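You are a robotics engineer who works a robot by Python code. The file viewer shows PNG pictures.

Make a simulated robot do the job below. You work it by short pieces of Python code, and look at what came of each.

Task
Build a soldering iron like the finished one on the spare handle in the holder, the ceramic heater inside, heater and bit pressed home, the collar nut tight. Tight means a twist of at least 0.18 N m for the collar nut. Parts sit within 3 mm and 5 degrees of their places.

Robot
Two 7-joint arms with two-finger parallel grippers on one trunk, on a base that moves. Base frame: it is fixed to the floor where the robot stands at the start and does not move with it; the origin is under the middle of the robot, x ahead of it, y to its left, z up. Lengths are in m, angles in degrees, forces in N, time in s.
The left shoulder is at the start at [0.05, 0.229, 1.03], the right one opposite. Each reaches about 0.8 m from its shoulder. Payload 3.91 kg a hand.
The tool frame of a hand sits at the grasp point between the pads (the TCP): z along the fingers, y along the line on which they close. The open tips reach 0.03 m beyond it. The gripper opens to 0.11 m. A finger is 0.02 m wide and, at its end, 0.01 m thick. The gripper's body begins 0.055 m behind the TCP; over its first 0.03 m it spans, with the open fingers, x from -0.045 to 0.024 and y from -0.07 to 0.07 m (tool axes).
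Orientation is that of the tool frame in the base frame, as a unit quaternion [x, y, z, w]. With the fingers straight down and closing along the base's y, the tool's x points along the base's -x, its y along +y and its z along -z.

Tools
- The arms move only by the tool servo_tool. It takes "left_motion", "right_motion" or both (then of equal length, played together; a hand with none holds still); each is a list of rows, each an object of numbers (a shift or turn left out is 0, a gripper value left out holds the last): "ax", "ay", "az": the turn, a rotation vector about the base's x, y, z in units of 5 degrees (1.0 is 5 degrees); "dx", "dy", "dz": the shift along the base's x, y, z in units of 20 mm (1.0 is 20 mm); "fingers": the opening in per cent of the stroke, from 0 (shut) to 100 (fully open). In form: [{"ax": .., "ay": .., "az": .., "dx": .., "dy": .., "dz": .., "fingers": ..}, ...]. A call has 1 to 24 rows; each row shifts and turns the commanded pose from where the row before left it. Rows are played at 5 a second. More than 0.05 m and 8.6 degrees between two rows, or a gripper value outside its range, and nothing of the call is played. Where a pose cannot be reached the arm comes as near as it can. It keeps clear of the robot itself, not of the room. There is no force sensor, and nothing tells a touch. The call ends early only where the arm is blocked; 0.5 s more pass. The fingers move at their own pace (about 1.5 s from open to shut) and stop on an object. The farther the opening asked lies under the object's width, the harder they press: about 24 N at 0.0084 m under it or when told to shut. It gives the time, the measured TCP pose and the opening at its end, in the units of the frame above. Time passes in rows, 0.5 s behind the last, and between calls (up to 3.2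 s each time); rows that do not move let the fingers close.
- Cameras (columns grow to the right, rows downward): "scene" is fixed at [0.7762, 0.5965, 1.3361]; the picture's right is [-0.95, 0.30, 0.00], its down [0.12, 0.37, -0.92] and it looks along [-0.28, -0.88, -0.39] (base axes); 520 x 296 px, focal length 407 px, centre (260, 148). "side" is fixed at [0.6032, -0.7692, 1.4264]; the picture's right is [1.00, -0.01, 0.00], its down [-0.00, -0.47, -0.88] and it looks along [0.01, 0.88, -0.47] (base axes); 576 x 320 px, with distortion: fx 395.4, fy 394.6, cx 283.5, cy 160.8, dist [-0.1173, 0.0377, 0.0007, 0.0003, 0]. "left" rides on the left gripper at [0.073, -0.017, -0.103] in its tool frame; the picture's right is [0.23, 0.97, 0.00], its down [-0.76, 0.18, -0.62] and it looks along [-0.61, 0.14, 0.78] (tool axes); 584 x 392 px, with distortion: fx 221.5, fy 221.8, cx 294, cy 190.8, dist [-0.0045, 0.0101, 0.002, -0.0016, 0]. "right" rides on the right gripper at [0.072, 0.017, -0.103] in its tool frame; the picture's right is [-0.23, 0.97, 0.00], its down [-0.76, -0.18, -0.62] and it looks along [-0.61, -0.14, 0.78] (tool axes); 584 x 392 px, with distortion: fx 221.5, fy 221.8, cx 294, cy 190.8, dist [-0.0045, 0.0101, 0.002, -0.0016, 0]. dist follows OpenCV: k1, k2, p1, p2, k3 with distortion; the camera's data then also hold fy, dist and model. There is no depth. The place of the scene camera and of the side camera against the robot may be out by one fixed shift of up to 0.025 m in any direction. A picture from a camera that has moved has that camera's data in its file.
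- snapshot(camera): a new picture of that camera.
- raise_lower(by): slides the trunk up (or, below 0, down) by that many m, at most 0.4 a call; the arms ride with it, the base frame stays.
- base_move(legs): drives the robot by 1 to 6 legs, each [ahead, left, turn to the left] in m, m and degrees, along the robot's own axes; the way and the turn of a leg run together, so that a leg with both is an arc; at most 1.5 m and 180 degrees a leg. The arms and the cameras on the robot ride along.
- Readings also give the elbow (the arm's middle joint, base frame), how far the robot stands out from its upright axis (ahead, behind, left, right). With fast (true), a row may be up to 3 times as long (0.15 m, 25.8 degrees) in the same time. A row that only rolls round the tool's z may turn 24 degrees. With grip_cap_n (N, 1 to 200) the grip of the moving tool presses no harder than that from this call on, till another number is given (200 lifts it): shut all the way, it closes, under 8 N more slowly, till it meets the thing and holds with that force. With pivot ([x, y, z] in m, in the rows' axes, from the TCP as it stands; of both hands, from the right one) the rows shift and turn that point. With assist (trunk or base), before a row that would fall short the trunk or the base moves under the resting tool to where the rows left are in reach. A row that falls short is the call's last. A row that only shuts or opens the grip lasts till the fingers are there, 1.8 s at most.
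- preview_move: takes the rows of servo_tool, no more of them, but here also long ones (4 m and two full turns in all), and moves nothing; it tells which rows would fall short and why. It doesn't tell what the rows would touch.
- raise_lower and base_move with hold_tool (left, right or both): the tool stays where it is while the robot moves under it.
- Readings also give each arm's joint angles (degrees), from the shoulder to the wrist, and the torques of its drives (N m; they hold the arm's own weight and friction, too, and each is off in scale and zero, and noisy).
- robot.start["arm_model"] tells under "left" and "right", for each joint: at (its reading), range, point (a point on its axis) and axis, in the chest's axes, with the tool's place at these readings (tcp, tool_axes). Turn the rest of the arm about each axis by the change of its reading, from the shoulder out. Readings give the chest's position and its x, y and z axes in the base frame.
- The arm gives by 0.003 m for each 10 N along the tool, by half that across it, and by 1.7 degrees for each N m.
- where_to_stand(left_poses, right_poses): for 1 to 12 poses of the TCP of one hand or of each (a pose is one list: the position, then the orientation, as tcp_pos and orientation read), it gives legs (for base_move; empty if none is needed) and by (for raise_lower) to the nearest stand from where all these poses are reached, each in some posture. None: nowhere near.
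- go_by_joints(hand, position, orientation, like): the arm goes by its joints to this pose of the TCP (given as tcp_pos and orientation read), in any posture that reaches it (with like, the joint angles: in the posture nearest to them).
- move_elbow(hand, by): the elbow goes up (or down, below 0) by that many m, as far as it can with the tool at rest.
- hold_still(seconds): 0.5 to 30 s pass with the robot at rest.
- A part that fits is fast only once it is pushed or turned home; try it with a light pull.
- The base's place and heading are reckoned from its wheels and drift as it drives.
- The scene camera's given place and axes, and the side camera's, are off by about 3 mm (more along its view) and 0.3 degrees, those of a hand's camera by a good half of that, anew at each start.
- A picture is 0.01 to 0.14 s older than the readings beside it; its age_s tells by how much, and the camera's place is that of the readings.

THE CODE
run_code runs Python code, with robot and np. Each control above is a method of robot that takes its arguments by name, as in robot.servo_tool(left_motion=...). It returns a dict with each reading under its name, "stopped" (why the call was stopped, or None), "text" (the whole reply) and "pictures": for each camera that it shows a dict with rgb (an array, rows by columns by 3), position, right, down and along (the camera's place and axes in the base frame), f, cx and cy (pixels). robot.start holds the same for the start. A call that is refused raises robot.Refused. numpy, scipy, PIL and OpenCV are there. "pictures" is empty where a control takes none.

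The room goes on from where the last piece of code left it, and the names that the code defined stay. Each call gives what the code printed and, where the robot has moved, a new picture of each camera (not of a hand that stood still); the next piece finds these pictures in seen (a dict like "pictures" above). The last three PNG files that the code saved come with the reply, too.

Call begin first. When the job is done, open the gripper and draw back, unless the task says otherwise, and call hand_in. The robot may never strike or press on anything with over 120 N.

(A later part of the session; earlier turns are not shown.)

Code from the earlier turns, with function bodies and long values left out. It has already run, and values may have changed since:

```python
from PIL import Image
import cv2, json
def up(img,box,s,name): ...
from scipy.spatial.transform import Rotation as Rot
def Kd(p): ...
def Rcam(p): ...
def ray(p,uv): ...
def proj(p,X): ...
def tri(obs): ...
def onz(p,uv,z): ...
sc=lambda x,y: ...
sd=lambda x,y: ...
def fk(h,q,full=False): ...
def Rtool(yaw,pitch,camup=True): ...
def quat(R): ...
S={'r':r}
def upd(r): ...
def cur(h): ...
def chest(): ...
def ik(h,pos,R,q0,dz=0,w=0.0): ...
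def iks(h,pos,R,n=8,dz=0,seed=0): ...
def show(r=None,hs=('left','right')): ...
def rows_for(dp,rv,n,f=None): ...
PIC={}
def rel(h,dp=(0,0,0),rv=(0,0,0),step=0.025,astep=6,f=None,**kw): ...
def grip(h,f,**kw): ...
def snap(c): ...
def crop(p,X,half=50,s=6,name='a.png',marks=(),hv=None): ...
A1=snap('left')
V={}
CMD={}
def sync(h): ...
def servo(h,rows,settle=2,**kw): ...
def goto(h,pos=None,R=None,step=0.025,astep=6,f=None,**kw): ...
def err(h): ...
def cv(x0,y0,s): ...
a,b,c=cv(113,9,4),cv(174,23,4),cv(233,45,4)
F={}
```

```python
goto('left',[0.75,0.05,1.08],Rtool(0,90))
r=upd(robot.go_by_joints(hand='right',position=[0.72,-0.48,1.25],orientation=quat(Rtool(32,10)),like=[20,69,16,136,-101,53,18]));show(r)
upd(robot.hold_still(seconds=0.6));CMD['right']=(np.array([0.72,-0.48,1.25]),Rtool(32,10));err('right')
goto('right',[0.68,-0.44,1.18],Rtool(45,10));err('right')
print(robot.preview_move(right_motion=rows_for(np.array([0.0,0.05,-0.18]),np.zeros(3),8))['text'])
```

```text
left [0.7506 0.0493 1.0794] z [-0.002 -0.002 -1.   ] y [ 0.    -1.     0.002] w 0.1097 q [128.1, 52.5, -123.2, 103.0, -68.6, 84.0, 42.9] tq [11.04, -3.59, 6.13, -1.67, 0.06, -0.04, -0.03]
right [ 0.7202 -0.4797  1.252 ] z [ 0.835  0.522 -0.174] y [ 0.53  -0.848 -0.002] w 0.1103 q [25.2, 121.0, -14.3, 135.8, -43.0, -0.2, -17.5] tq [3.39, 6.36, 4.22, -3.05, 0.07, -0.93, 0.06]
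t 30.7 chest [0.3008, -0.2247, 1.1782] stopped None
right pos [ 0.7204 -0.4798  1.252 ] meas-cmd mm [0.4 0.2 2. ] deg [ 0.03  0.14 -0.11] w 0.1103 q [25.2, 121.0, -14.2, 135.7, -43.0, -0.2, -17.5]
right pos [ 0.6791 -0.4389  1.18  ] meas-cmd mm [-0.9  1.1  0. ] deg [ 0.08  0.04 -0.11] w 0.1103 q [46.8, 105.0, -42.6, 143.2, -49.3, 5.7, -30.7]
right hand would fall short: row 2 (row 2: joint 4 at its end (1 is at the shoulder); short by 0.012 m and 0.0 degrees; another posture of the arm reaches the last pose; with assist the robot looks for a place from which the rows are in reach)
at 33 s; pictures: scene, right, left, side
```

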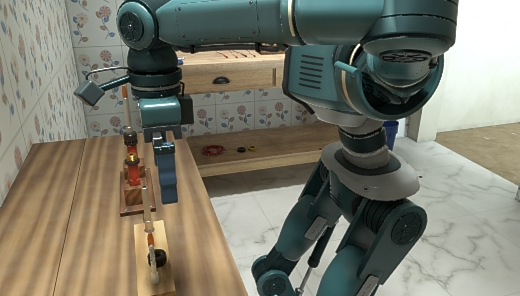

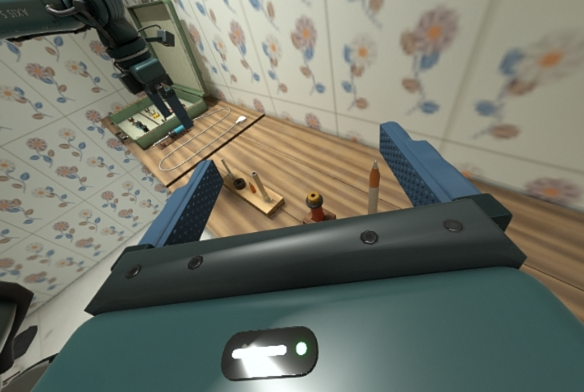

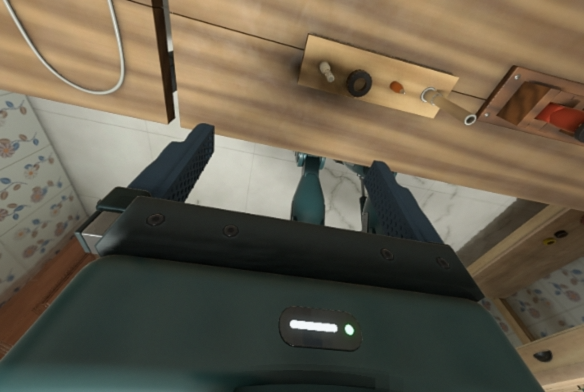

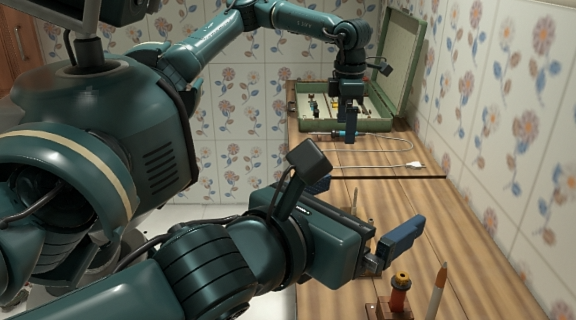

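```python
goto('right',[0.685,-0.445,1.03],Rtool(45,5));err('right')
V['r0']=snap('right')
goto('right',[0.685,-0.40,0.97],Rtool(45,5));err('right')
V['r1']=snap('right')
crop(V['r0'],[0.8,-0.42,1.02],70,5,'a.png',hv=110);crop(V['r1'],[0.8,-0.305,0.93],60,8,'b.png');
```

```text
right pos [ 0.6826 -0.4461  1.037 ] meas-cmd mm [-2.4 -1.1  7. ] deg [-0.13  0.04  0.22] w 0.1103 q [118.8, 97.5, -147.8, 135.8, 59.0, 12.1, -173.6]
right pos [ 0.6828 -0.4457  1.0366] meas-cmd mm [ -2.2 -45.7  66.6] deg [-0.16  0.11  0.19] w 0.1103 q [118.1, 97.2, -147.2, 135.6, 58.1, 12.4, -172.5]
a.png origin 293 0 scale 5
b.png origin 237 95 scale 8
at 38 s; pictures: scene, right, side, a.png, b.png
```

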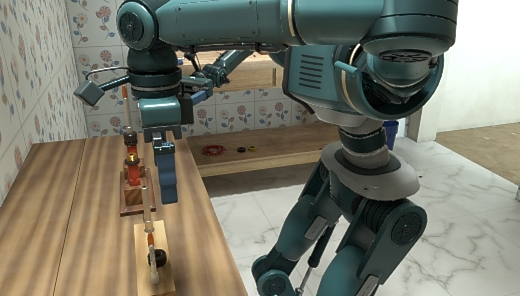

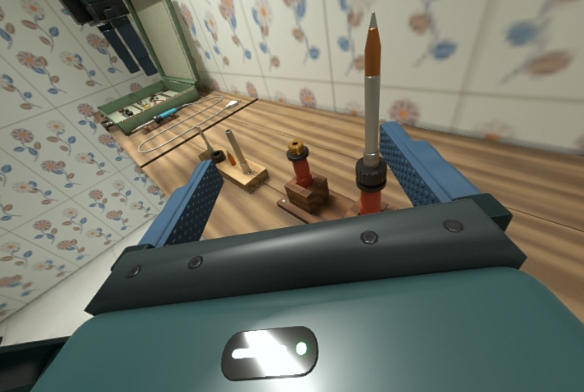

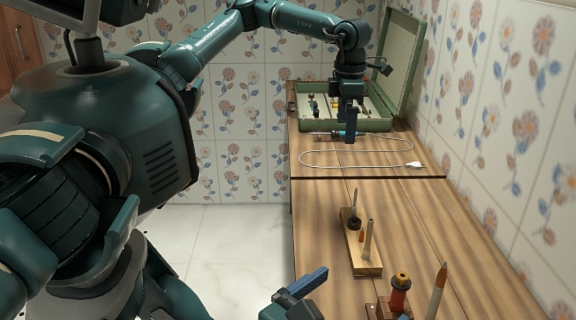

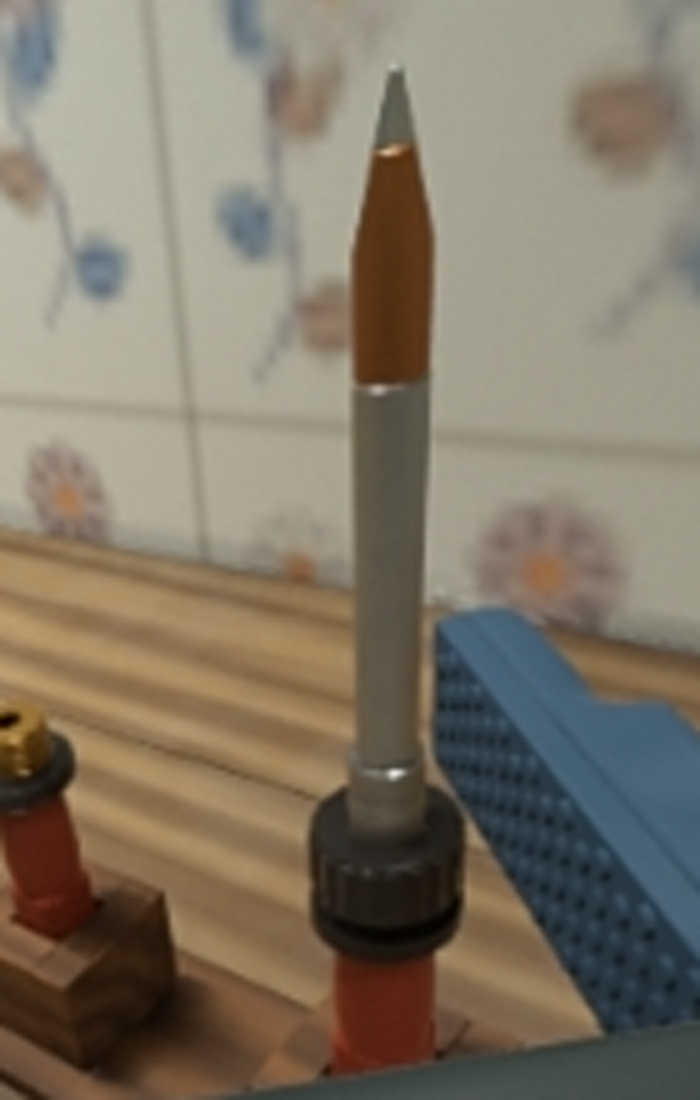

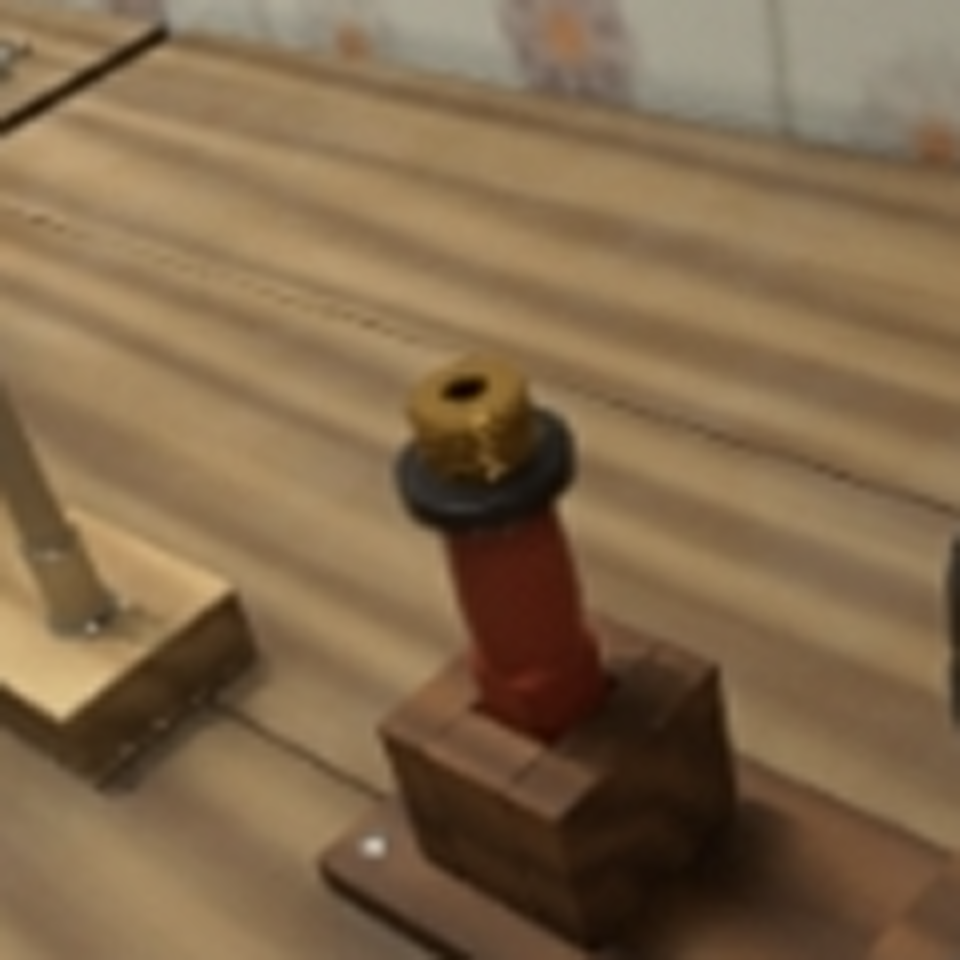

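```python
print(S['r']['text'])
p,R=cur('right')
for o in iks('right',p,R,10): print('  ',o[0].round(0),round(o[1]),o[2])
```

```text
time_s: 37.6
left_tcp_pos: [0.7507, 0.0492, 1.0794]
left_orientation: [1.0, 0.0, -0.001, 0.001]
left_gripper_width: 0.1097
left_joint angles: [128.1, 52.5, -123.2, 103.0, -68.6, 84.0, 42.9]
left_joint torques: [11.15, -3.68, 6.15, -1.98, 0.07, -0.04, -0.05]
left_elbow: [0.5206, 0.2376, 1.2961]
right_tcp_pos: [0.6828, -0.4457, 1.0366]
right_orientation: [0.682, 0.284, 0.623, -0.259]
right_gripper_width: 0.1103
right_joint angles: [118.1, 97.2, -147.2, 135.6, 58.1, 12.4, -172.5]
right_joint torques: [4.65, -3.57, 4.21, 3.32, 0.07, 0.98, -0.02]
right_elbow: [0.3334, -0.76, 1.1521]
right hand out of reach, approached as far as the arm can: row 1 (row 1: joint 3, 7 at its end (1 is at the shoulder); short by 0.019 m and 0.0 degrees)
right joints allow a turn about the tool's z of: [350.0, 0.0]
trunk travel left (down, up): [-0.399, 0.104]
robot x, y, heading: [0.3021, -0.226, -0.3]
stands out: [0.549, 0.295, 0.537, 0.604]
chest position: [0.3009, -0.2248, 1.1786]
chest axes: [[1.0, -0.0042, -0.0001], [0.0042, 1.0, 0.0], [0.0001, 0.0, 1.0]]
   [-28.  52.  15. 136. -79.  25. -46.] 8 [ 0.2786 -0.7003  1.0032]
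   [-23.  40.  17. 136. -86.  37. -43.] 8 [ 0.2759 -0.6593  0.9575]
   [  20.   95.  -53.  136. -105.  -21.   -6.] 8 [ 0.3565 -0.7643  1.1922]
   [-34.  64.  15. 136. 120. -13. 119.] 8 [ 0.2917 -0.7346  1.0587]
   [-10.  99. -26. 136.  80.  27. 170.] 2 [ 0.3738 -0.7614  1.2169]
   [ 117.   97. -146.  136.   57.   12. -171.] 1 [ 0.3307 -0.7628  1.1507]
at 38 s; pictures: none, as the robot has not moved
```

```python
def servo(h,rows,settle=2,**kw):
    r=None;rows=list(rows)+[dict(dx=0.)]*settle
    for i in range(0,len(rows),24):
        r=upd(robot.servo_tool(**{h+'_motion':rows[i:i+24]},**kw))
        PIC.update(r['pictures'])
        odd=[l for l in r['text'].split('\n') if ('reach' in l or 'short' in l or 'block' in l or 'stopp' in l)]
        if r['stopped'] or odd:
            print('STOPPED',r['stopped'],odd);sync(h);raise RuntimeError('move cut short')
        p,R=CMD[h]
        for w in rows[i:i+24]:
            d=np.array([w.get('dx',0),w.get('dy',0),w.get('dz',0)])*0.02
            Rr=Rot.from_rotvec(np.array([w.get('ax',0),w.get('ay',0),w.get('az',0)])*5,degrees=True).as_matrix()
            p=p+d;R=Rr@R
        CMD[h]=(p,R)
    return r
r=upd(robot.move_elbow(hand='right',by=-0.18));print(r['text']);sync('right')
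```

```text
time_s: 38.0
left_tcp_pos: [0.7507, 0.0492, 1.0794]
left_orientation: [1.0, 0.0, -0.001, 0.001]
left_gripper_width: 0.1097
left_joint angles: [128.1, 52.5, -123.2, 103.0, -68.6, 84.0, 42.9]
left_joint torques: [10.99, -3.74, 6.23, -1.95, 0.07, -0.03, -0.02]
left_elbow: [0.5206, 0.2376, 1.2961]
right_tcp_pos: [0.6827, -0.4457, 1.0368]
right_orientation: [0.681, 0.284, 0.623, -0.26]
right_gripper_width: 0.1103
right_joint angles: [118.2, 97.2, -147.2, 135.6, 58.1, 12.4, -172.6]
right_joint torques: [4.43, -3.55, 4.58, 3.14, 0.03, 1.05, 0.01]
right_elbow: [0.3334, -0.76, 1.1521]
right hand out of reach, approached as far as the arm can: row 1
trunk travel left (down, up): [-0.399, 0.104]
robot x, y, heading: [0.3021, -0.226, -0.3]
stands out: [0.549, 0.295, 0.537, 0.604]
chest position: [0.3008, -0.2248, 1.1786]
chest axes: [[1.0, -0.0041, 0.0], [0.0041, 1.0, 0.0], [0.0, 0.0, 1.0]]
at 38 s; pictures: scene, side
```

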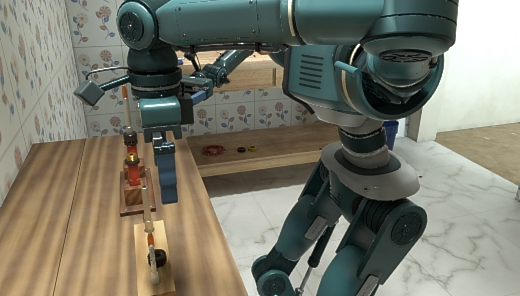

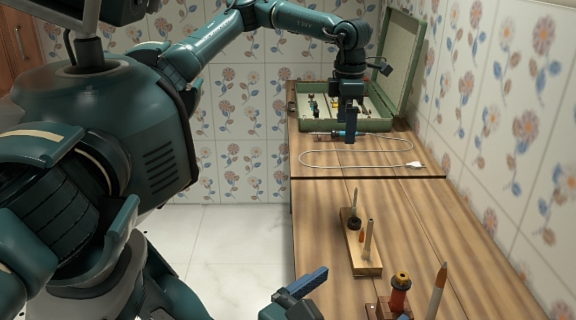

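```python
print(robot.preview_move(right_motion=rows_for(np.array([0.0,-0.05,0.22]),np.zeros(3),9))['text'])
for o in iks('right',[0.70,-0.56,1.25],Rtool(45,5),12): print('  ',o[0].round(0),round(o[1]),o[2])
```

```text
every row is in reach
   [  2.  61.  40. 121. -66.  59. -21.] 23 [ 0.3694 -0.7326  1.0425]
   [ 13.  54.  36. 121. -72.  68. -17.] 23 [ 0.402  -0.7132  1.0154]
   [ 30.  38.  36. 121. -84.  88. -13.] 23 [ 0.4805 -0.655   0.981 ]
   [ 84. 106. -68. 121. -21.  34. -57.] 23 [ 0.2814 -0.7567  1.1932]
   [ 67. 109. -55. 121.  -8.  32. -68.] 23 [ 0.2744 -0.7521  1.2231]
   [ 160.    4.  128.  121.   91.  100. -137.] 10 [ 0.4643 -0.4921  1.4649]
   [ 78. 107. -63. 121. 163. -33. 120.] 1 [ 0.2789 -0.7555  1.2026]
at 38 s; pictures: scene, side
```

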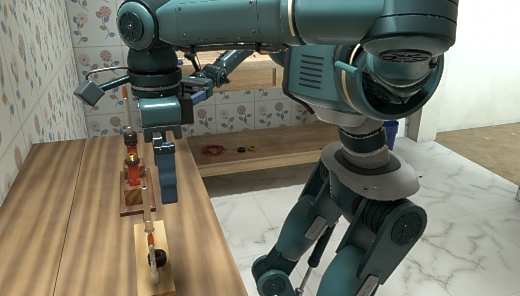

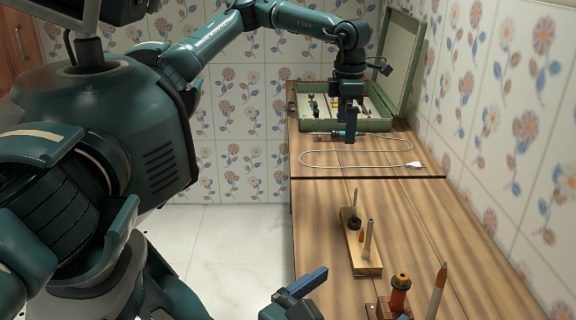

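```python
rel('right',[0,-0.05,0.22]);err('right')
goto('right',[0.70,-0.56,1.27],Rtool(45,5));err('right')
r=upd(robot.go_by_joints(hand='right',position=[0.70,-0.56,1.25],orientation=quat(Rtool(45,5)),like=[20,45,36,121,-78,78,-15]));show(r)
upd(robot.hold_still(seconds=0.6));CMD['right']=(np.array([0.70,-0.56,1.25]),Rtool(45,5));err('right');print(S['r']['right_elbow'])
```

```text
right pos [ 0.6833 -0.4946  1.2574] meas-cmd mm [0.6 1.1 0.6] deg [-0.27  0.24  0.  ] w 0.1103 q [48.1, 115.2, -36.2, 132.5, 8.8, 20.8, -77.9]
right pos [ 0.7016 -0.5598  1.2681] meas-cmd mm [ 1.6  0.2 -1.9] deg [-0.3   0.23  0.11] w 0.1103 q [46.9, 115.7, -38.3, 120.0, 9.3, 33.2, -79.9]
left [0.7507 0.0492 1.0794] z [-0.002 -0.002 -1.   ] y [ 0.    -1.     0.002] w 0.1097 q [128.2, 52.5, -123.1, 102.9, -68.5, 84.1, 42.8] tq [10.92, -3.92, 6.08, -1.93, 0.07, -0.03, 0.01]
right [ 0.6998 -0.5585  1.2507] z [ 0.704  0.705 -0.091] y [ 0.708 -0.707  0.001] w 0.1103 q [49.6, 115.1, -43.4, 121.4, 9.8, 32.5, -83.4] tq [2.48, 6.16, 5.59, -1.62, 0.41, -0.02, 0.06]
t 42.5 chest [0.3019, -0.2233, 1.1781] stopped None
right pos [ 0.6997 -0.5585  1.2508] meas-cmd mm [-0.3  1.5  0.8] deg [-0.23  0.26 -0.12] w 0.1103 q [49.6, 115.1, -43.3, 121.3, 9.7, 32.5, -83.2]
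[0.2678, -0.7405, 1.2651]
at 43 s; pictures: scene, right, side
```

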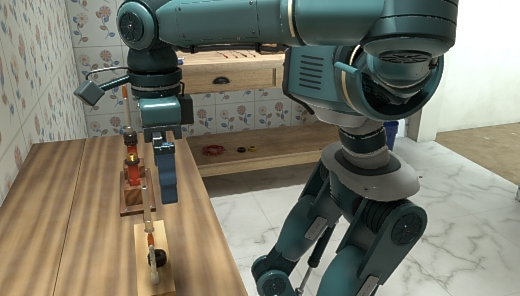

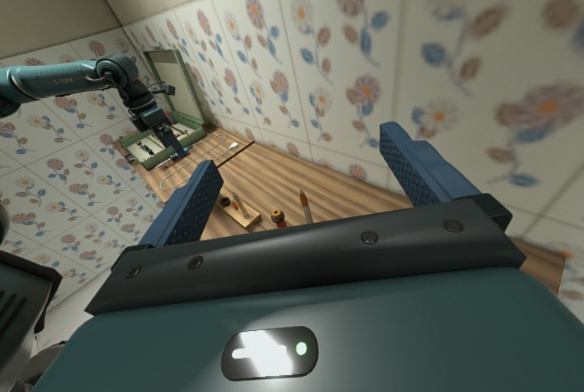

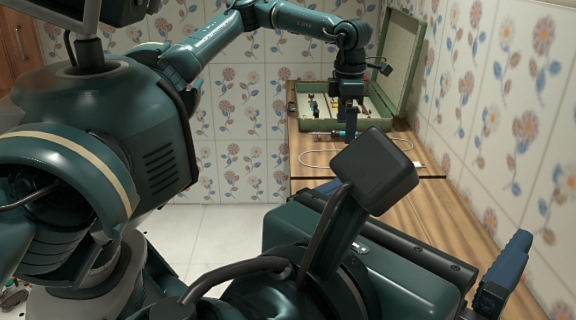

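```python
r=upd(robot.move_elbow(hand='right',by=-0.26));show(r,['right']);print(r['right_elbow'],[l for l in r['text'].split('\n') if 'reach' in l or 'elbow' in l])
```

```text
right [ 0.7    -0.5587  1.2503] z [ 0.705  0.703 -0.093] y [ 0.706 -0.709 -0.   ] w 0.1103 q [167.7, 112.4, -132.2, 121.4, -58.3, 51.5, -26.1] tq [4.09, -9.81, 4.79, 0.86, 0.4, -0.84, -0.01]
t 46.6 chest [0.3019, -0.2231, 1.1796] stopped None
[0.3421, -0.7468, 1.0752] ['left_elbow: [0.5204, 0.2413, 1.2971]', 'right_elbow: [0.3421, -0.7468, 1.0752]', 'right hand out of reach, approached as far as the arm can: row 1']
at 47 s; pictures: scene, side
```

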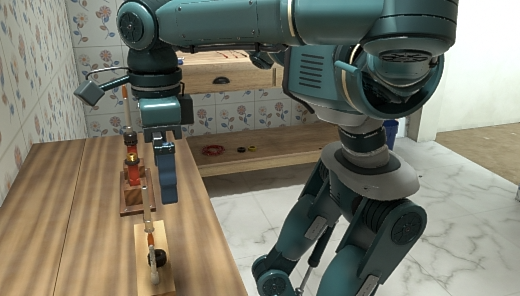

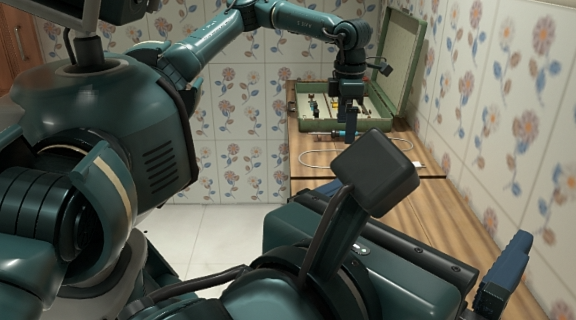

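```python
r=upd(robot.move_elbow(hand='right',by=0.12));sync('right');show(r,['right'])
goto('right',[0.70,-0.72,1.17],Rtool(10,10));err('right')
for o in iks('right',[0.68,-0.72,1.0],Rtool(10,10),10): print('  ',o[0].round(0),round(o[1]),o[2])
```

```text
right [ 0.6986 -0.5596  1.2503] z [ 0.706  0.702 -0.092] y [ 0.705 -0.709  0.   ] w 0.1103 q [86.8, 106.1, -69.6, 121.4, -22.6, 34.3, -55.1] tq [3.75, 1.0, 5.18, -0.41, 0.44, -0.55, -0.02]
t 49.1 chest [0.3018, -0.2233, 1.1794] stopped None
right pos [ 0.7022 -0.7186  1.1711] meas-cmd mm [2.2 1.4 1.1] deg [ 0.04 -0.46  0.19] w 0.1103 q [77.1, 119.9, -78.3, 119.4, -28.5, 12.3, -56.9]
   [-32.  33.  48. 114. -82.  41. -49.] 30 [ 0.23   -0.6335  0.9581]
   [-20.  24.  52. 114. -91.  55. -48.] 30 [ 0.2686 -0.5942  0.9157]
   [ 28. 112. -78. 114. -98. -42.   5.] 30 [ 0.3081 -0.7469  1.2678]
   [  18.    4.   72.  114. -116.   97.  -58.] 18 [ 0.4502 -0.4931  0.8879]
   [-50.  46.  47. 114. 121. -22. 118.] 16 [ 0.2027 -0.6851  1.037 ]
at 51 s; pictures: scene, right, side
```

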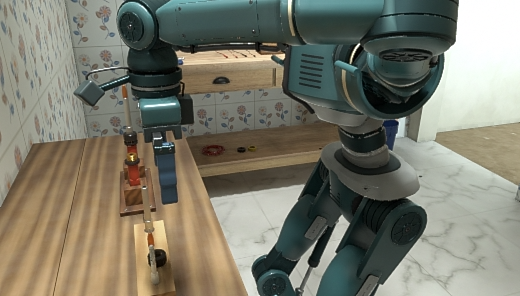

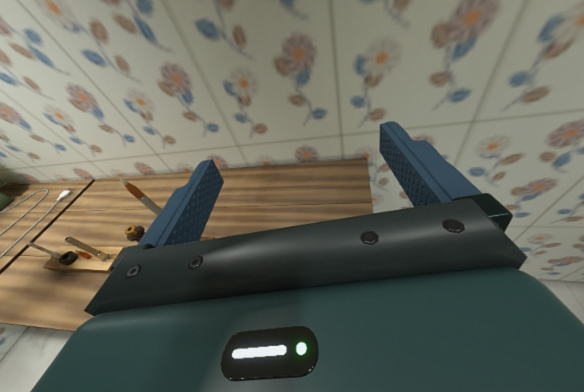

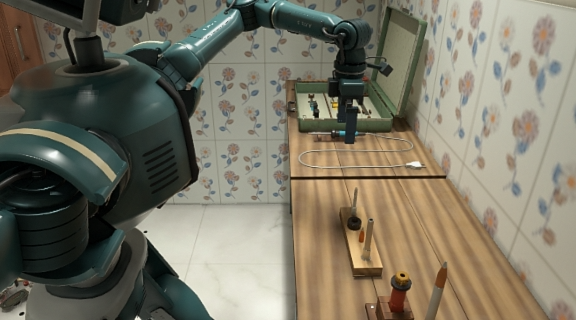

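```python
r=upd(robot.go_by_joints(hand='right',position=[0.68,-0.72,1.04],orientation=quat(Rtool(10,10)),like=[-25,30,50,116,-85,48,-45]));show(r,['right'])
upd(robot.hold_still(seconds=0.6));CMD['right']=(np.array([0.68,-0.72,1.04]),Rtool(10,10));err('right');print(S['r']['right_elbow'])
```

```text
right [ 0.6789 -0.7196  1.0402] z [ 0.969  0.171 -0.18 ] y [ 0.174 -0.985 -0.   ] w 0.1103 q [-50.7, 47.0, 53.7, 118.1, -68.7, 25.3, -47.0] tq [1.0, 6.51, 5.06, 3.25, 0.34, -0.6, 0.0]
t 55.9 chest [0.3025, -0.2253, 1.1788] stopped None
right pos [ 0.6792 -0.7196  1.0402] meas-cmd mm [-0.8  0.4  0.2] deg [0.06 0.1  0.09] w 0.1103 q [-50.7, 47.0, 53.6, 118.1, -68.6, 25.3, -46.9]
[0.2058, -0.6911, 1.0412]
at 56 s; pictures: scene, right, side
```

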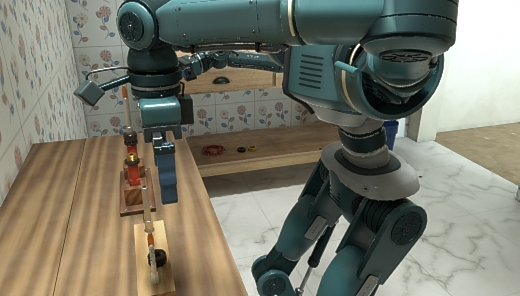

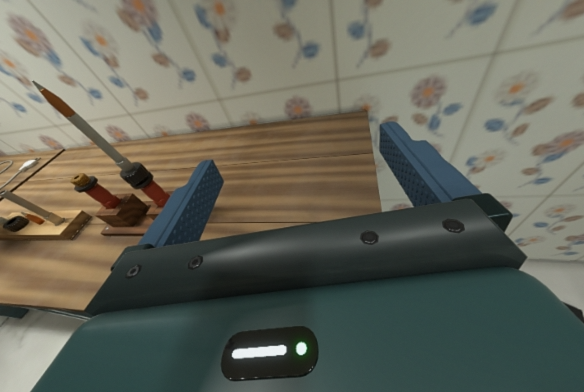

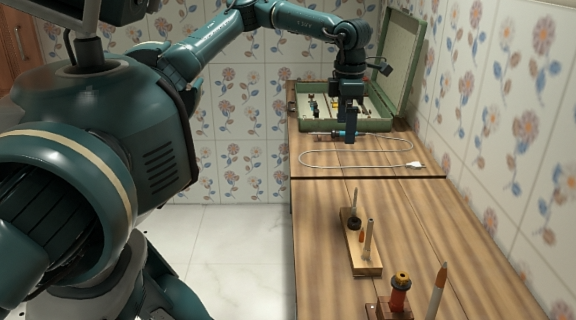

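```python
r=upd(robot.move_elbow(hand='right',by=-0.05));sync('right')
goto('right',[0.68,-0.56,0.99],Rtool(45,5));err('right');print(S['r']['right_elbow'])
goto('right',[0.685,-0.445,0.98],Rtool(45,5));err('right');print(S['r']['right_elbow'])
V['r2']=snap('right')
goto('right',[0.695,-0.385,0.96],Rtool(45,5));err('right');print(S['r']['right_elbow'])
V['r3']=snap('right')
crop(V['r2'],[0.8,-0.42,1.0],70,5,'a.png',hv=110);crop(V['r3'],[0.8,-0.305,0.93],60,8,'b.png');
```

```text
right pos [ 0.6802 -0.5594  0.9872] meas-cmd mm [ 0.2  0.6 -2.8] deg [ 0.08 -0.06  0.  ] w 0.1103 q [-26.4, 35.3, 31.4, 116.4, -61.9, 55.2, -70.2]
[0.2559, -0.6422, 0.9486]
right pos [ 0.6864 -0.4447  0.9779] meas-cmd mm [ 1.4  0.3 -2.1] deg [-0.   -0.09 -0.07] w 0.1103 q [-24.7, 33.7, 12.5, 128.8, -81.0, 37.6, -59.5]
[0.2607, -0.6288, 0.9379]
right pos [ 0.6961 -0.3854  0.9599] meas-cmd mm [ 1.1 -0.4 -0.1] deg [ 0.1  -0.14 -0.18] w 0.1103 q [-19.4, 30.4, -1.5, 128.8, -96.8, 31.1, -52.3]
[0.2827, -0.6091, 0.9176]
a.png origin 291 0 scale 5
b.png origin 253 59 scale 8
at 63 s; pictures: scene, right, side, a.png, b.png
```

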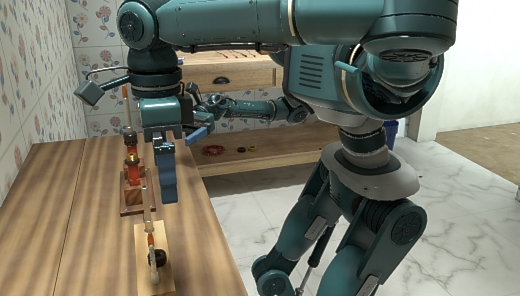

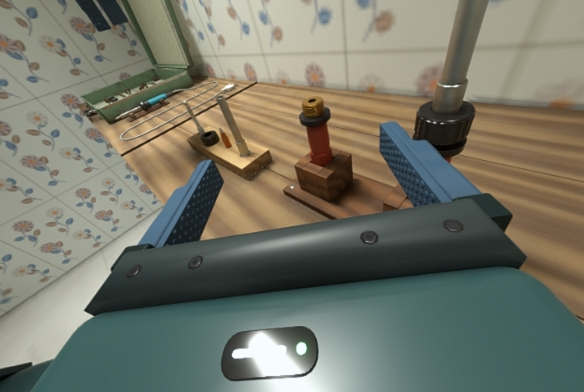

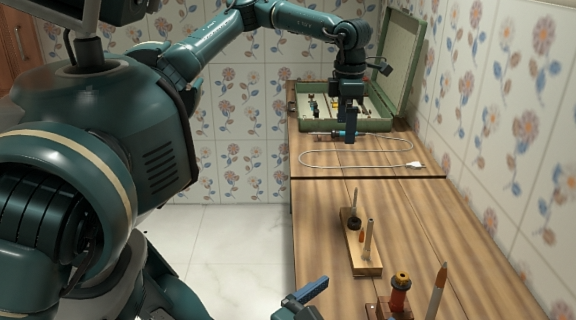

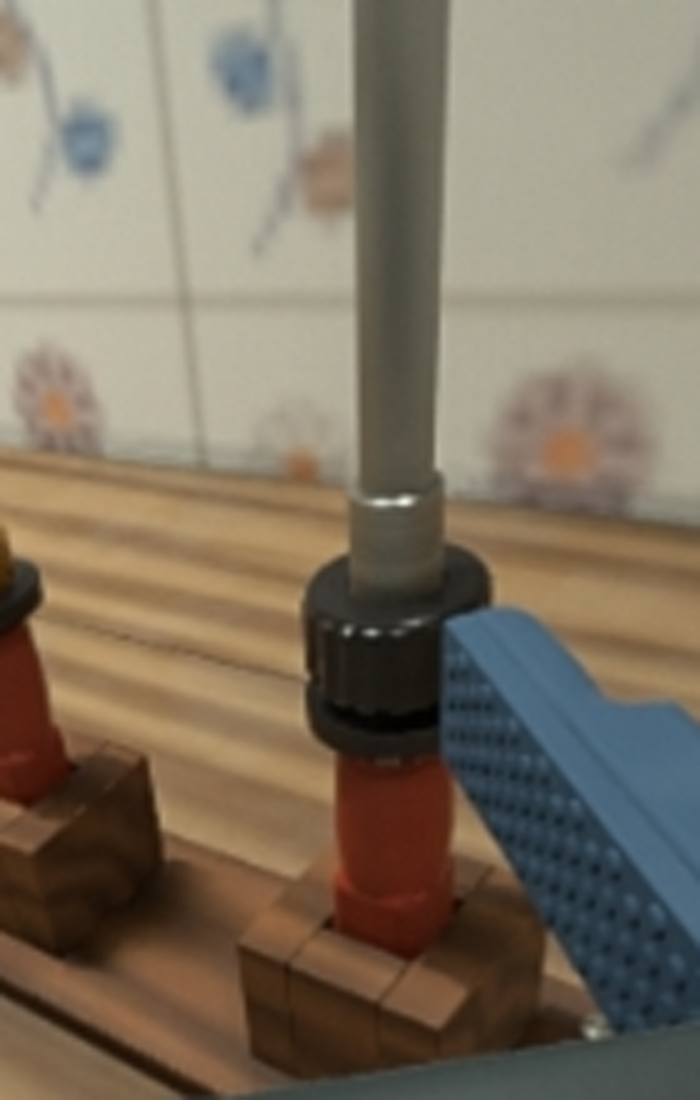

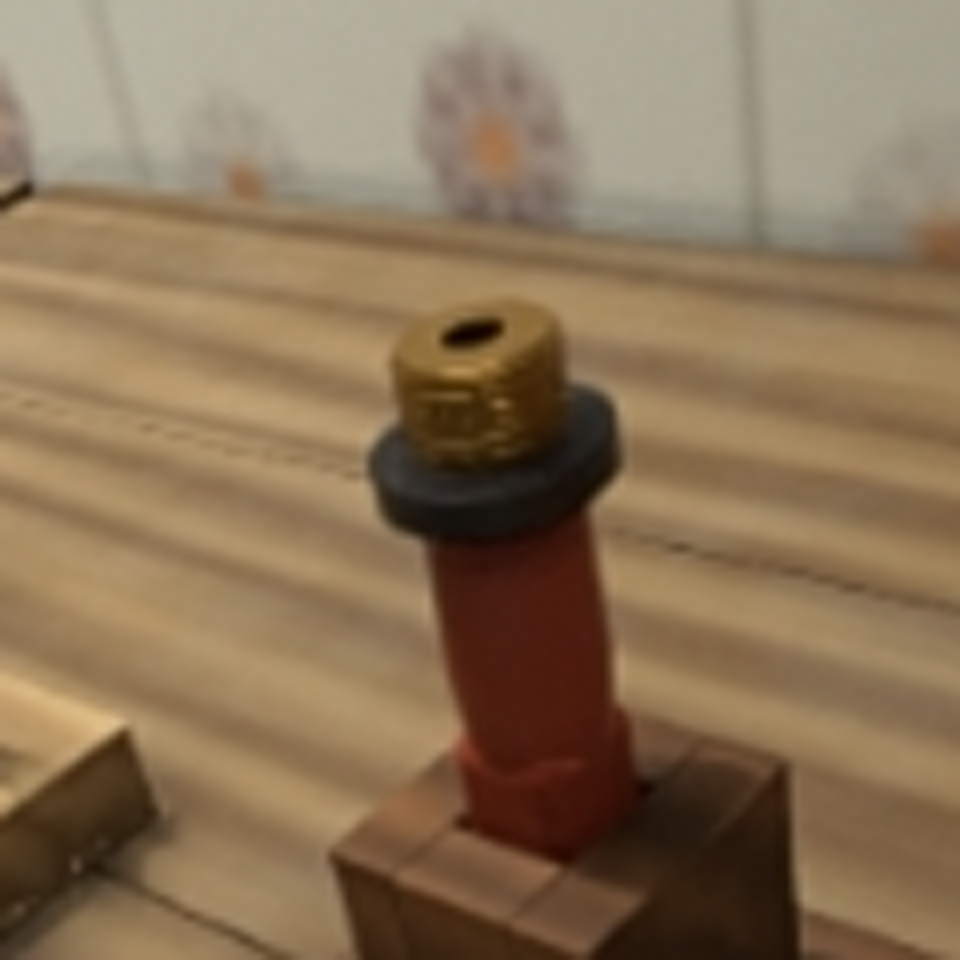

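```python
def darkcen(p,uv,r=7,thr=0.5):
    g=p['rgb'][...,0].astype(float);s=8
    x0,y0=int(round(uv[0]))-r,int(round(uv[1]))-r
    c=cv2.resize(g[y0:y0+2*r+1,x0:x0+2*r+1],None,fx=s,fy=s,interpolation=cv2.INTER_CUBIC)
    cy,cx=int((uv[1]-y0+.5)*s),int((uv[0]-x0+.5)*s)
    lo=c[cy-8:cy+8,cx-8:cx+8].min();hi=np.percentile(c,65)
    n,lab=cv2.connectedComponents((c<lo+(hi-lo)*thr).astype(np.uint8))
    m=lab==lab[cy,cx];yy,xx=np.nonzero(m)
    return np.array([x0+(xx.mean()+.5)/s-.5,y0+(yy.mean()+.5)/s-.5]),m.sum()/s/s
X0,_=tri([(V['r3'],cv(253,59,8)(471,332)),(V['r1'],cv(237,95,8)(463,388)),(A1,cv(204,0,4)(537,321))]);print(X0,_)
obs=[]
for n in ['h1','h2','h3','r1','r3']:
    uv,a=darkcen(V[n],proj(V[n],X0));obs.append((V[n],uv));print(n,uv,proj(V[n],X0),a)
print(tri(obs),tri(obs[:3]));SOCK=tri(obs)[0]
def rect(p,C,u,v,ur,vr,s=8,grid=5,labelv=0.0,name=None,lines=True):
    # plane through C with axes u (right), v (up); ranges in mm; s px per mm
    us=np.arange(ur[0],ur[1],1/s);vs=np.arange(vr[1],vr[0],-1/s)
    U,W=np.meshgrid(us,vs)
    X=np.array(C)+U[...,None]*np.array(u)/1000+W[...,None]*np.array(v)/1000
    c=(X-np.array(p['position']))@Rcam(p).T
    K,d=Kd(p);x=c[...,0]/c[...,2];y=c[...,1]/c[...,2];r2=x*x+y*y;k=1+d[0]*r2+d[1]*r2*r2
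    xd=x*k+2*d[2]*x*y+d[3]*(r2+2*x*x);yd=y*k+d[2]*(r2+2*y*y)+2*d[3]*x*y
    im=cv2.remap(p['rgb'],(K[0,0]*xd+K[0,2]).astype(np.float32),(K[1,1]*yd+K[1,2]).astype(np.float32),cv2.INTER_CUBIC)
    if not lines: return im
    im=im.copy();H,Wd=im.shape[:2]
    for w in range(int(np.ceil(vr[0]/grid))*grid,int(vr[1])+1,grid):
        y=int(round((vr[1]-w)*s));cv2.line(im,(0,y),(12,y),(0,255,255),1);cv2.line(im,(Wd-12,y),(Wd,y),(0,255,255),1)
        if w%(2*grid)==0: cv2.putText(im,str(int(round(w+labelv))),(14,y+4),0,0.42,(255,255,0),1)
    for w in range(int(np.ceil(ur[0]/grid))*grid,int(ur[1])+1,grid):
        x=int(round((w-ur[0])*s));cv2.line(im,(x,0),(x,12),(0,255,255),1);cv2.line(im,(x,H-12),(x,H),(0,255,255),1)
    x=int(round(-ur[0]*s));im[::6,x]=(0,255,0)
    if name: Image.fromarray(im).save(name)
    return im
def vview(p,xy,zr,hw=25,s=8,name=None,**kw):
    d=np.array(xy[:2])-np.array(p['position'][:2]);d/=np.linalg.norm(d);u=np.array([d[1],-d[0],0])
    return rect(p,[xy[0],xy[1],0],u,[0,0,1],(-hw,hw),(zr[0]*1000,zr[1]*1000),s,name=name,**kw)
def hview(p,C,hw=20,s=12,name=None,**kw):
    # top view: right = -y, up = +x
    im=rect(p,C,[0,-1,0],[1,0,0],(-hw,hw),(-hw,hw),s,**kw);im[int(hw*s),::6]=(0,255,0)
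    if name: Image.fromarray(im).save(name)
    return im
def save(ims,name):
    H=max(i.shape[0] for i in ims)
    Image.fromarray(np.hstack([np.pad(i,((0,H-i.shape[0]),(0,4),(0,0))) for i in ims])).save(name)
FT,e=tri([(V['r0'],cv(293,0,5)(395,64)),(A1,(490,152))]);print('fin tip',FT,e)
save([vview(V['r0'],FT,(0.90,1.095),s=5),vview(V['r2'],FT,(0.90,1.095),s=5),vview(V['r3'],SOCK,(0.90,1.095),s=5)],'a.png')
save([vview(V['r2'],FT,(0.91,0.99),s=10),vview(V['r3'],SOCK,(0.91,0.99),s=10)],'b.png')
save([hview(V[n],SOCK,s=10) for n in ['h1','h2','h3']],'c.png')
```

```text
[ 0.8008 -0.3056  0.9508] [0.001, 0.0007, 0.0008]
h1 [316.415  131.9807] [318.1172 132.3285] 59.46875
h2 [330.7231  84.3497] [330.7817  81.5013] 93.515625
h3 [381.549  144.8934] [384.8279 144.8061] 52.078125
r1 [294.608  143.1977] [294.5454 143.5673] 10.5625
r3 [311.5634 100.2485] [310.5523  99.546 ] 18.5625
(array([ 0.8003, -0.3051,  0.9503]), [0.0009, 0.0019, 0.002, 0.0013, 0.0016]) (array([ 0.7975, -0.3066,  0.9435]), [0.0011, 0.0011, 0.0003])
fin tip [ 0.7988 -0.4265  1.0885] [0.0018, 0.0018]
at 63 s; pictures: a.png, b.png, c.png
```

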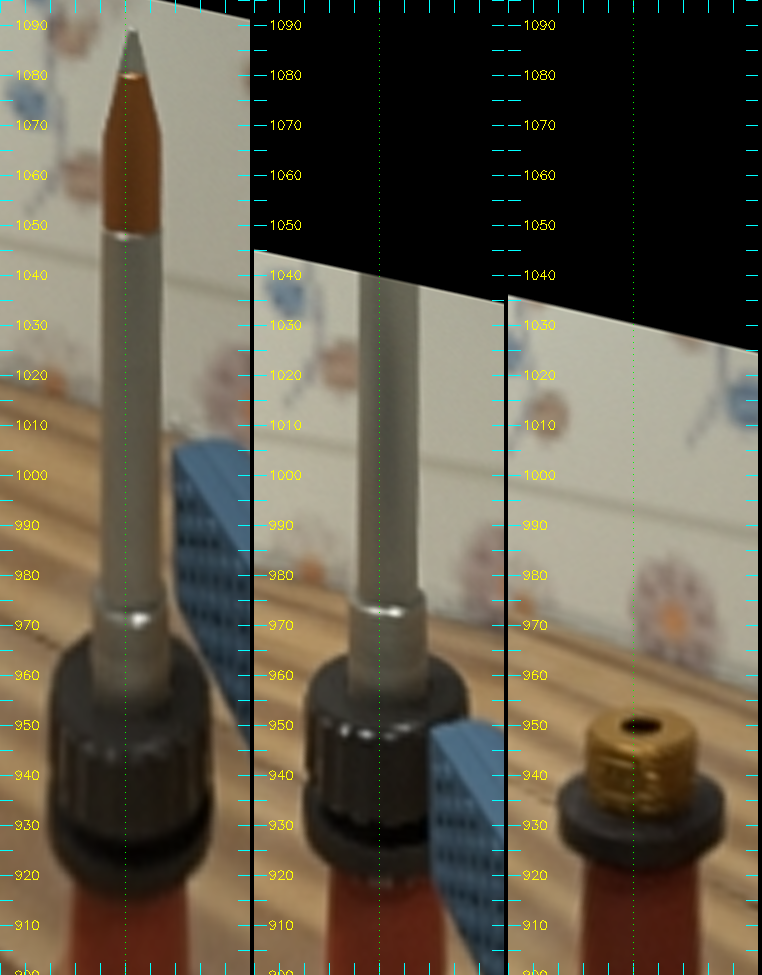

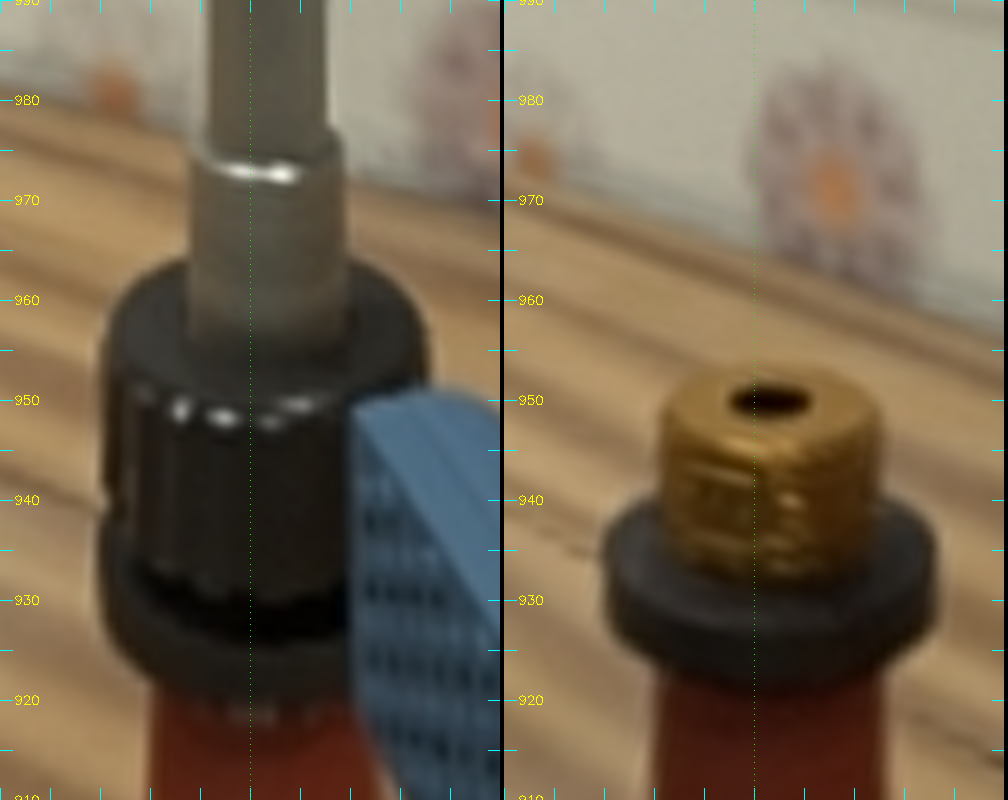

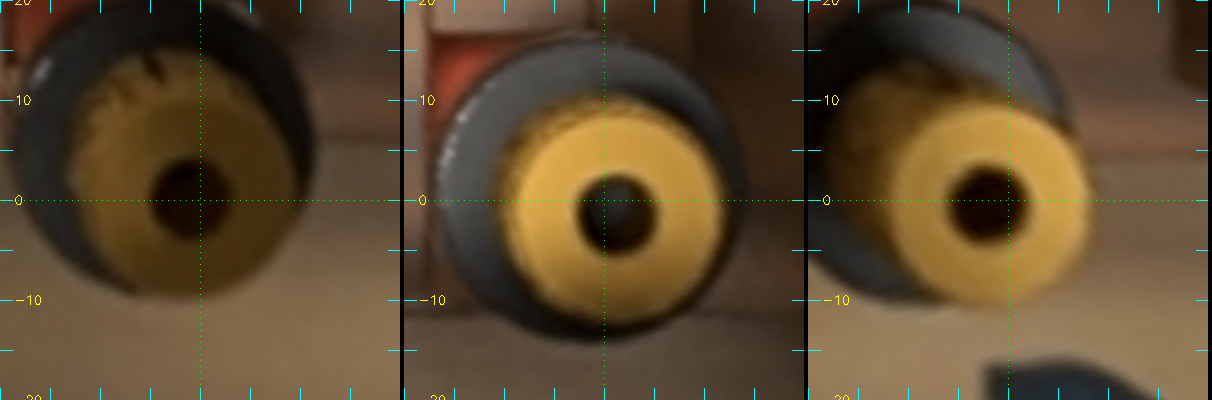

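```python
# camera mount in tool frame from readings
def mount(h):
    p=snap(h);t,R=cur(h)
    return R.T@(np.array(p['position'])-t),Rcam(p)@R
print(mount('left'),mount('right'))
MNT={h:mount(h) for h in ['left','right']}
def withpose(p,h,t,R):
    q=dict(p);m,Rm=MNT[h];Rc=Rm@R.T
    q['position']=np.array(t)+R@m;q['right'],q['down'],q['along']=Rc;return q
cm={'h2':[0.76,-0.285,1.03],'h1':[0.80,-0.285,1.03],'h3':[0.80,-0.22,1.03],'p1':[0.78,-0.13,1.02],'p2':[0.78,-0.05,1.02],'p3':[0.78,0.03,1.0],'p4':[0.73,0.0,1.0]}
VC={n:withpose(V[n],'left',t,Rtool(0,90)) for n,t in cm.items()}
o2=[(VC[n],obs[i][1]) for i,n in enumerate(['h1','h2','h3'])]
print(tri(o2),tri(o2+obs[3:]))
for n,pa,pb,pc in [('heater top',(64,284),(204,316),(313,346)),('nut top',(391,312),(433,322),(468,326)),('bit tip',(574,354),(627,361),(681,379)),('sleeve top',(788,492),(883,511),(1007,547))]:
    X,e=tri([(VC['p1'],a_(*pa)),(VC['p2'],b(*pb)),(VC['p3'],c(*pc))]) if (a_:=cv(113,9,4)) else None;print(n,X,e)
```

```text
(array([ 0.0713, -0.0169, -0.1042]), array([[ 0.2244,  0.9745, -0.0015],
       [-0.7627,  0.1746, -0.6228],
       [-0.6066,  0.1409,  0.7824]])) (array([ 0.0722,  0.0162, -0.1038]), array([[-0.2272,  0.9739,  0.0001],
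       [-0.7606, -0.1774, -0.6245],
       [-0.6081, -0.142 ,  0.781 ]]))
(array([ 0.7951, -0.3069,  0.9424]), [0.0009, 0.0004, 0.0006]) (array([ 0.7989, -0.3053,  0.9508]), [0.0013, 0.0018, 0.003, 0.0021, 0.0024])
heater top [0.7768 0.0138 0.9172] [0.0006, 0.0005, 0.001]
nut top [ 0.7698 -0.0376  0.8613] [0.0003, 0.0006, 0.0009]
bit tip [ 0.7778 -0.0903  0.8852] [0.0001, 0.0017, 0.0016]
sleeve top [ 0.7778 -0.1438  0.9453] [0.0005, 0.0006, 0.0011]
at 63 s; pictures: none, as the robot has not moved
```

```python
goto('right',[0.675,-0.385,0.96],Rtool(50,5))
goto('right',[0.685,-0.21,0.94],Rtool(58,8));err('right');print(S['r']['right_elbow'])
V['r4']=snap('right')
save([vview(V['r4'],F[n],(0.83,0.96),s=6,hw=20) for n in ['heater top','nut top','bit tip','sleeve top']],'a.png')
```

```text
right pos [ 0.6861 -0.2107  0.9395] meas-cmd mm [ 1.1 -0.7 -0.5] deg [ 0.19 -0.39 -0.17] w 0.1103 q [-5.3, 13.6, -26.8, 122.3, -125.4, 38.4, -41.4]
[0.3377, -0.5185, 0.875]
at 65 s; pictures: scene, right, side, a.png
```

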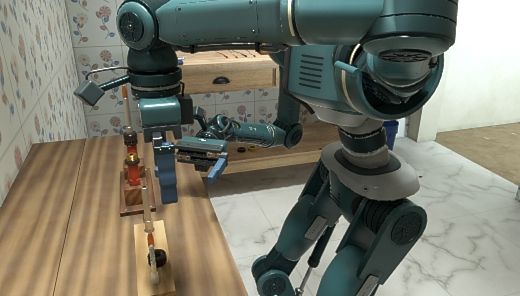

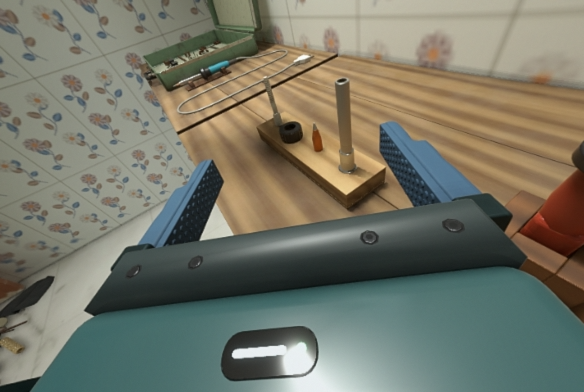

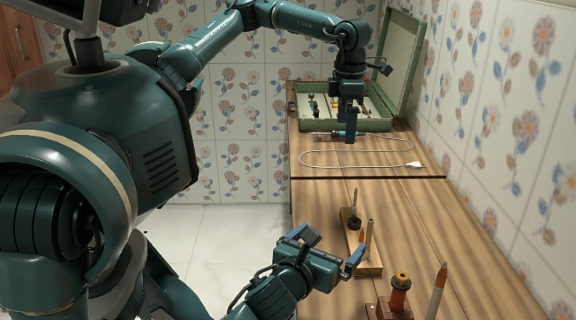

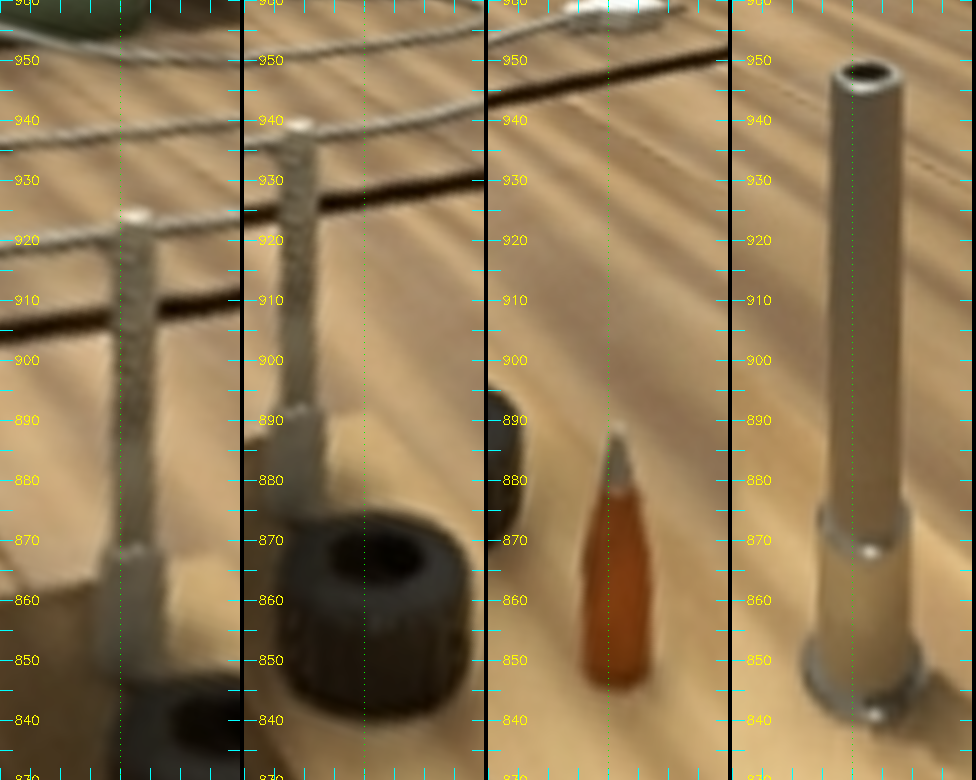

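```python
MN={'left':(np.array([0.073,-0.017,-0.103]),None),'right':(np.array([0.072,0.017,-0.103]),None)}
goto('left',[0.779,0.014,0.99],Rtool(0,90));grip('left',0);err('left')
def toolcam(p,h):
    # camera expressed in the tool frame (mean mount)
    q=dict(p);m,Rm=MNT[h];q['position']=m;q['right'],q['down'],q['along']=Rm;return q
ms=[]
for i in range(3):
    servo('left',[dict(dx=0.)],settle=0);p=PIC['left'];t,R=cur('left');ms.append((R.T@(p['position']-t),Rcam(p)@R));print(ms[-1][0],Rcam(p)[2]@R)
MNT['left']=ms[-1]
p0=snap('left');V['closed']=p0
grip('left',25);err('left');p1=snap('left');V['o25']=p1
def fview(p,h,z=0.03,hw=30,s=8,x=0.0):
    return rect(toolcam(p,h),[x,0,z],[0,1,0],[1,0,0],(-hw,hw),(-hw,hw),s)
def fview2(p,h,x=0.01,hw=30,s=8):
    return rect(toolcam(p,h),[x,0,0],[0,1,0],[0,0,1],(-hw,hw),(-30,60),s)
save([fview(p0,'left'),fview(p1,'left')],'a.png');save([fview2(p0,'left'),fview2(p1,'left')],'b.png')
```

```text
left pos [0.7795 0.0137 0.991 ] meas-cmd mm [ 0.5 -0.3  1. ] deg [-0.11  0.11 -0.  ] w 0.0 q [115.0, 44.6, -124.1, 98.9, -74.2, 72.2, 46.6]
[ 0.0422 -0.0519 -0.1928] [-0.6066  0.1393  0.7827]
[ 0.0422 -0.0519 -0.1927] [-0.6066  0.1393  0.7827]
[ 0.0422 -0.0519 -0.1928] [-0.6066  0.1393  0.7827]
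left pos [0.7795 0.0137 0.991 ] meas-cmd mm [ 0.5 -0.3  1. ] deg [-0.11  0.11 -0.  ] w 0.028 q [115.0, 44.6, -124.1, 98.9, -74.2, 72.2, 46.6]
at 71 s; pictures: scene, left, side, a.png, b.png
```

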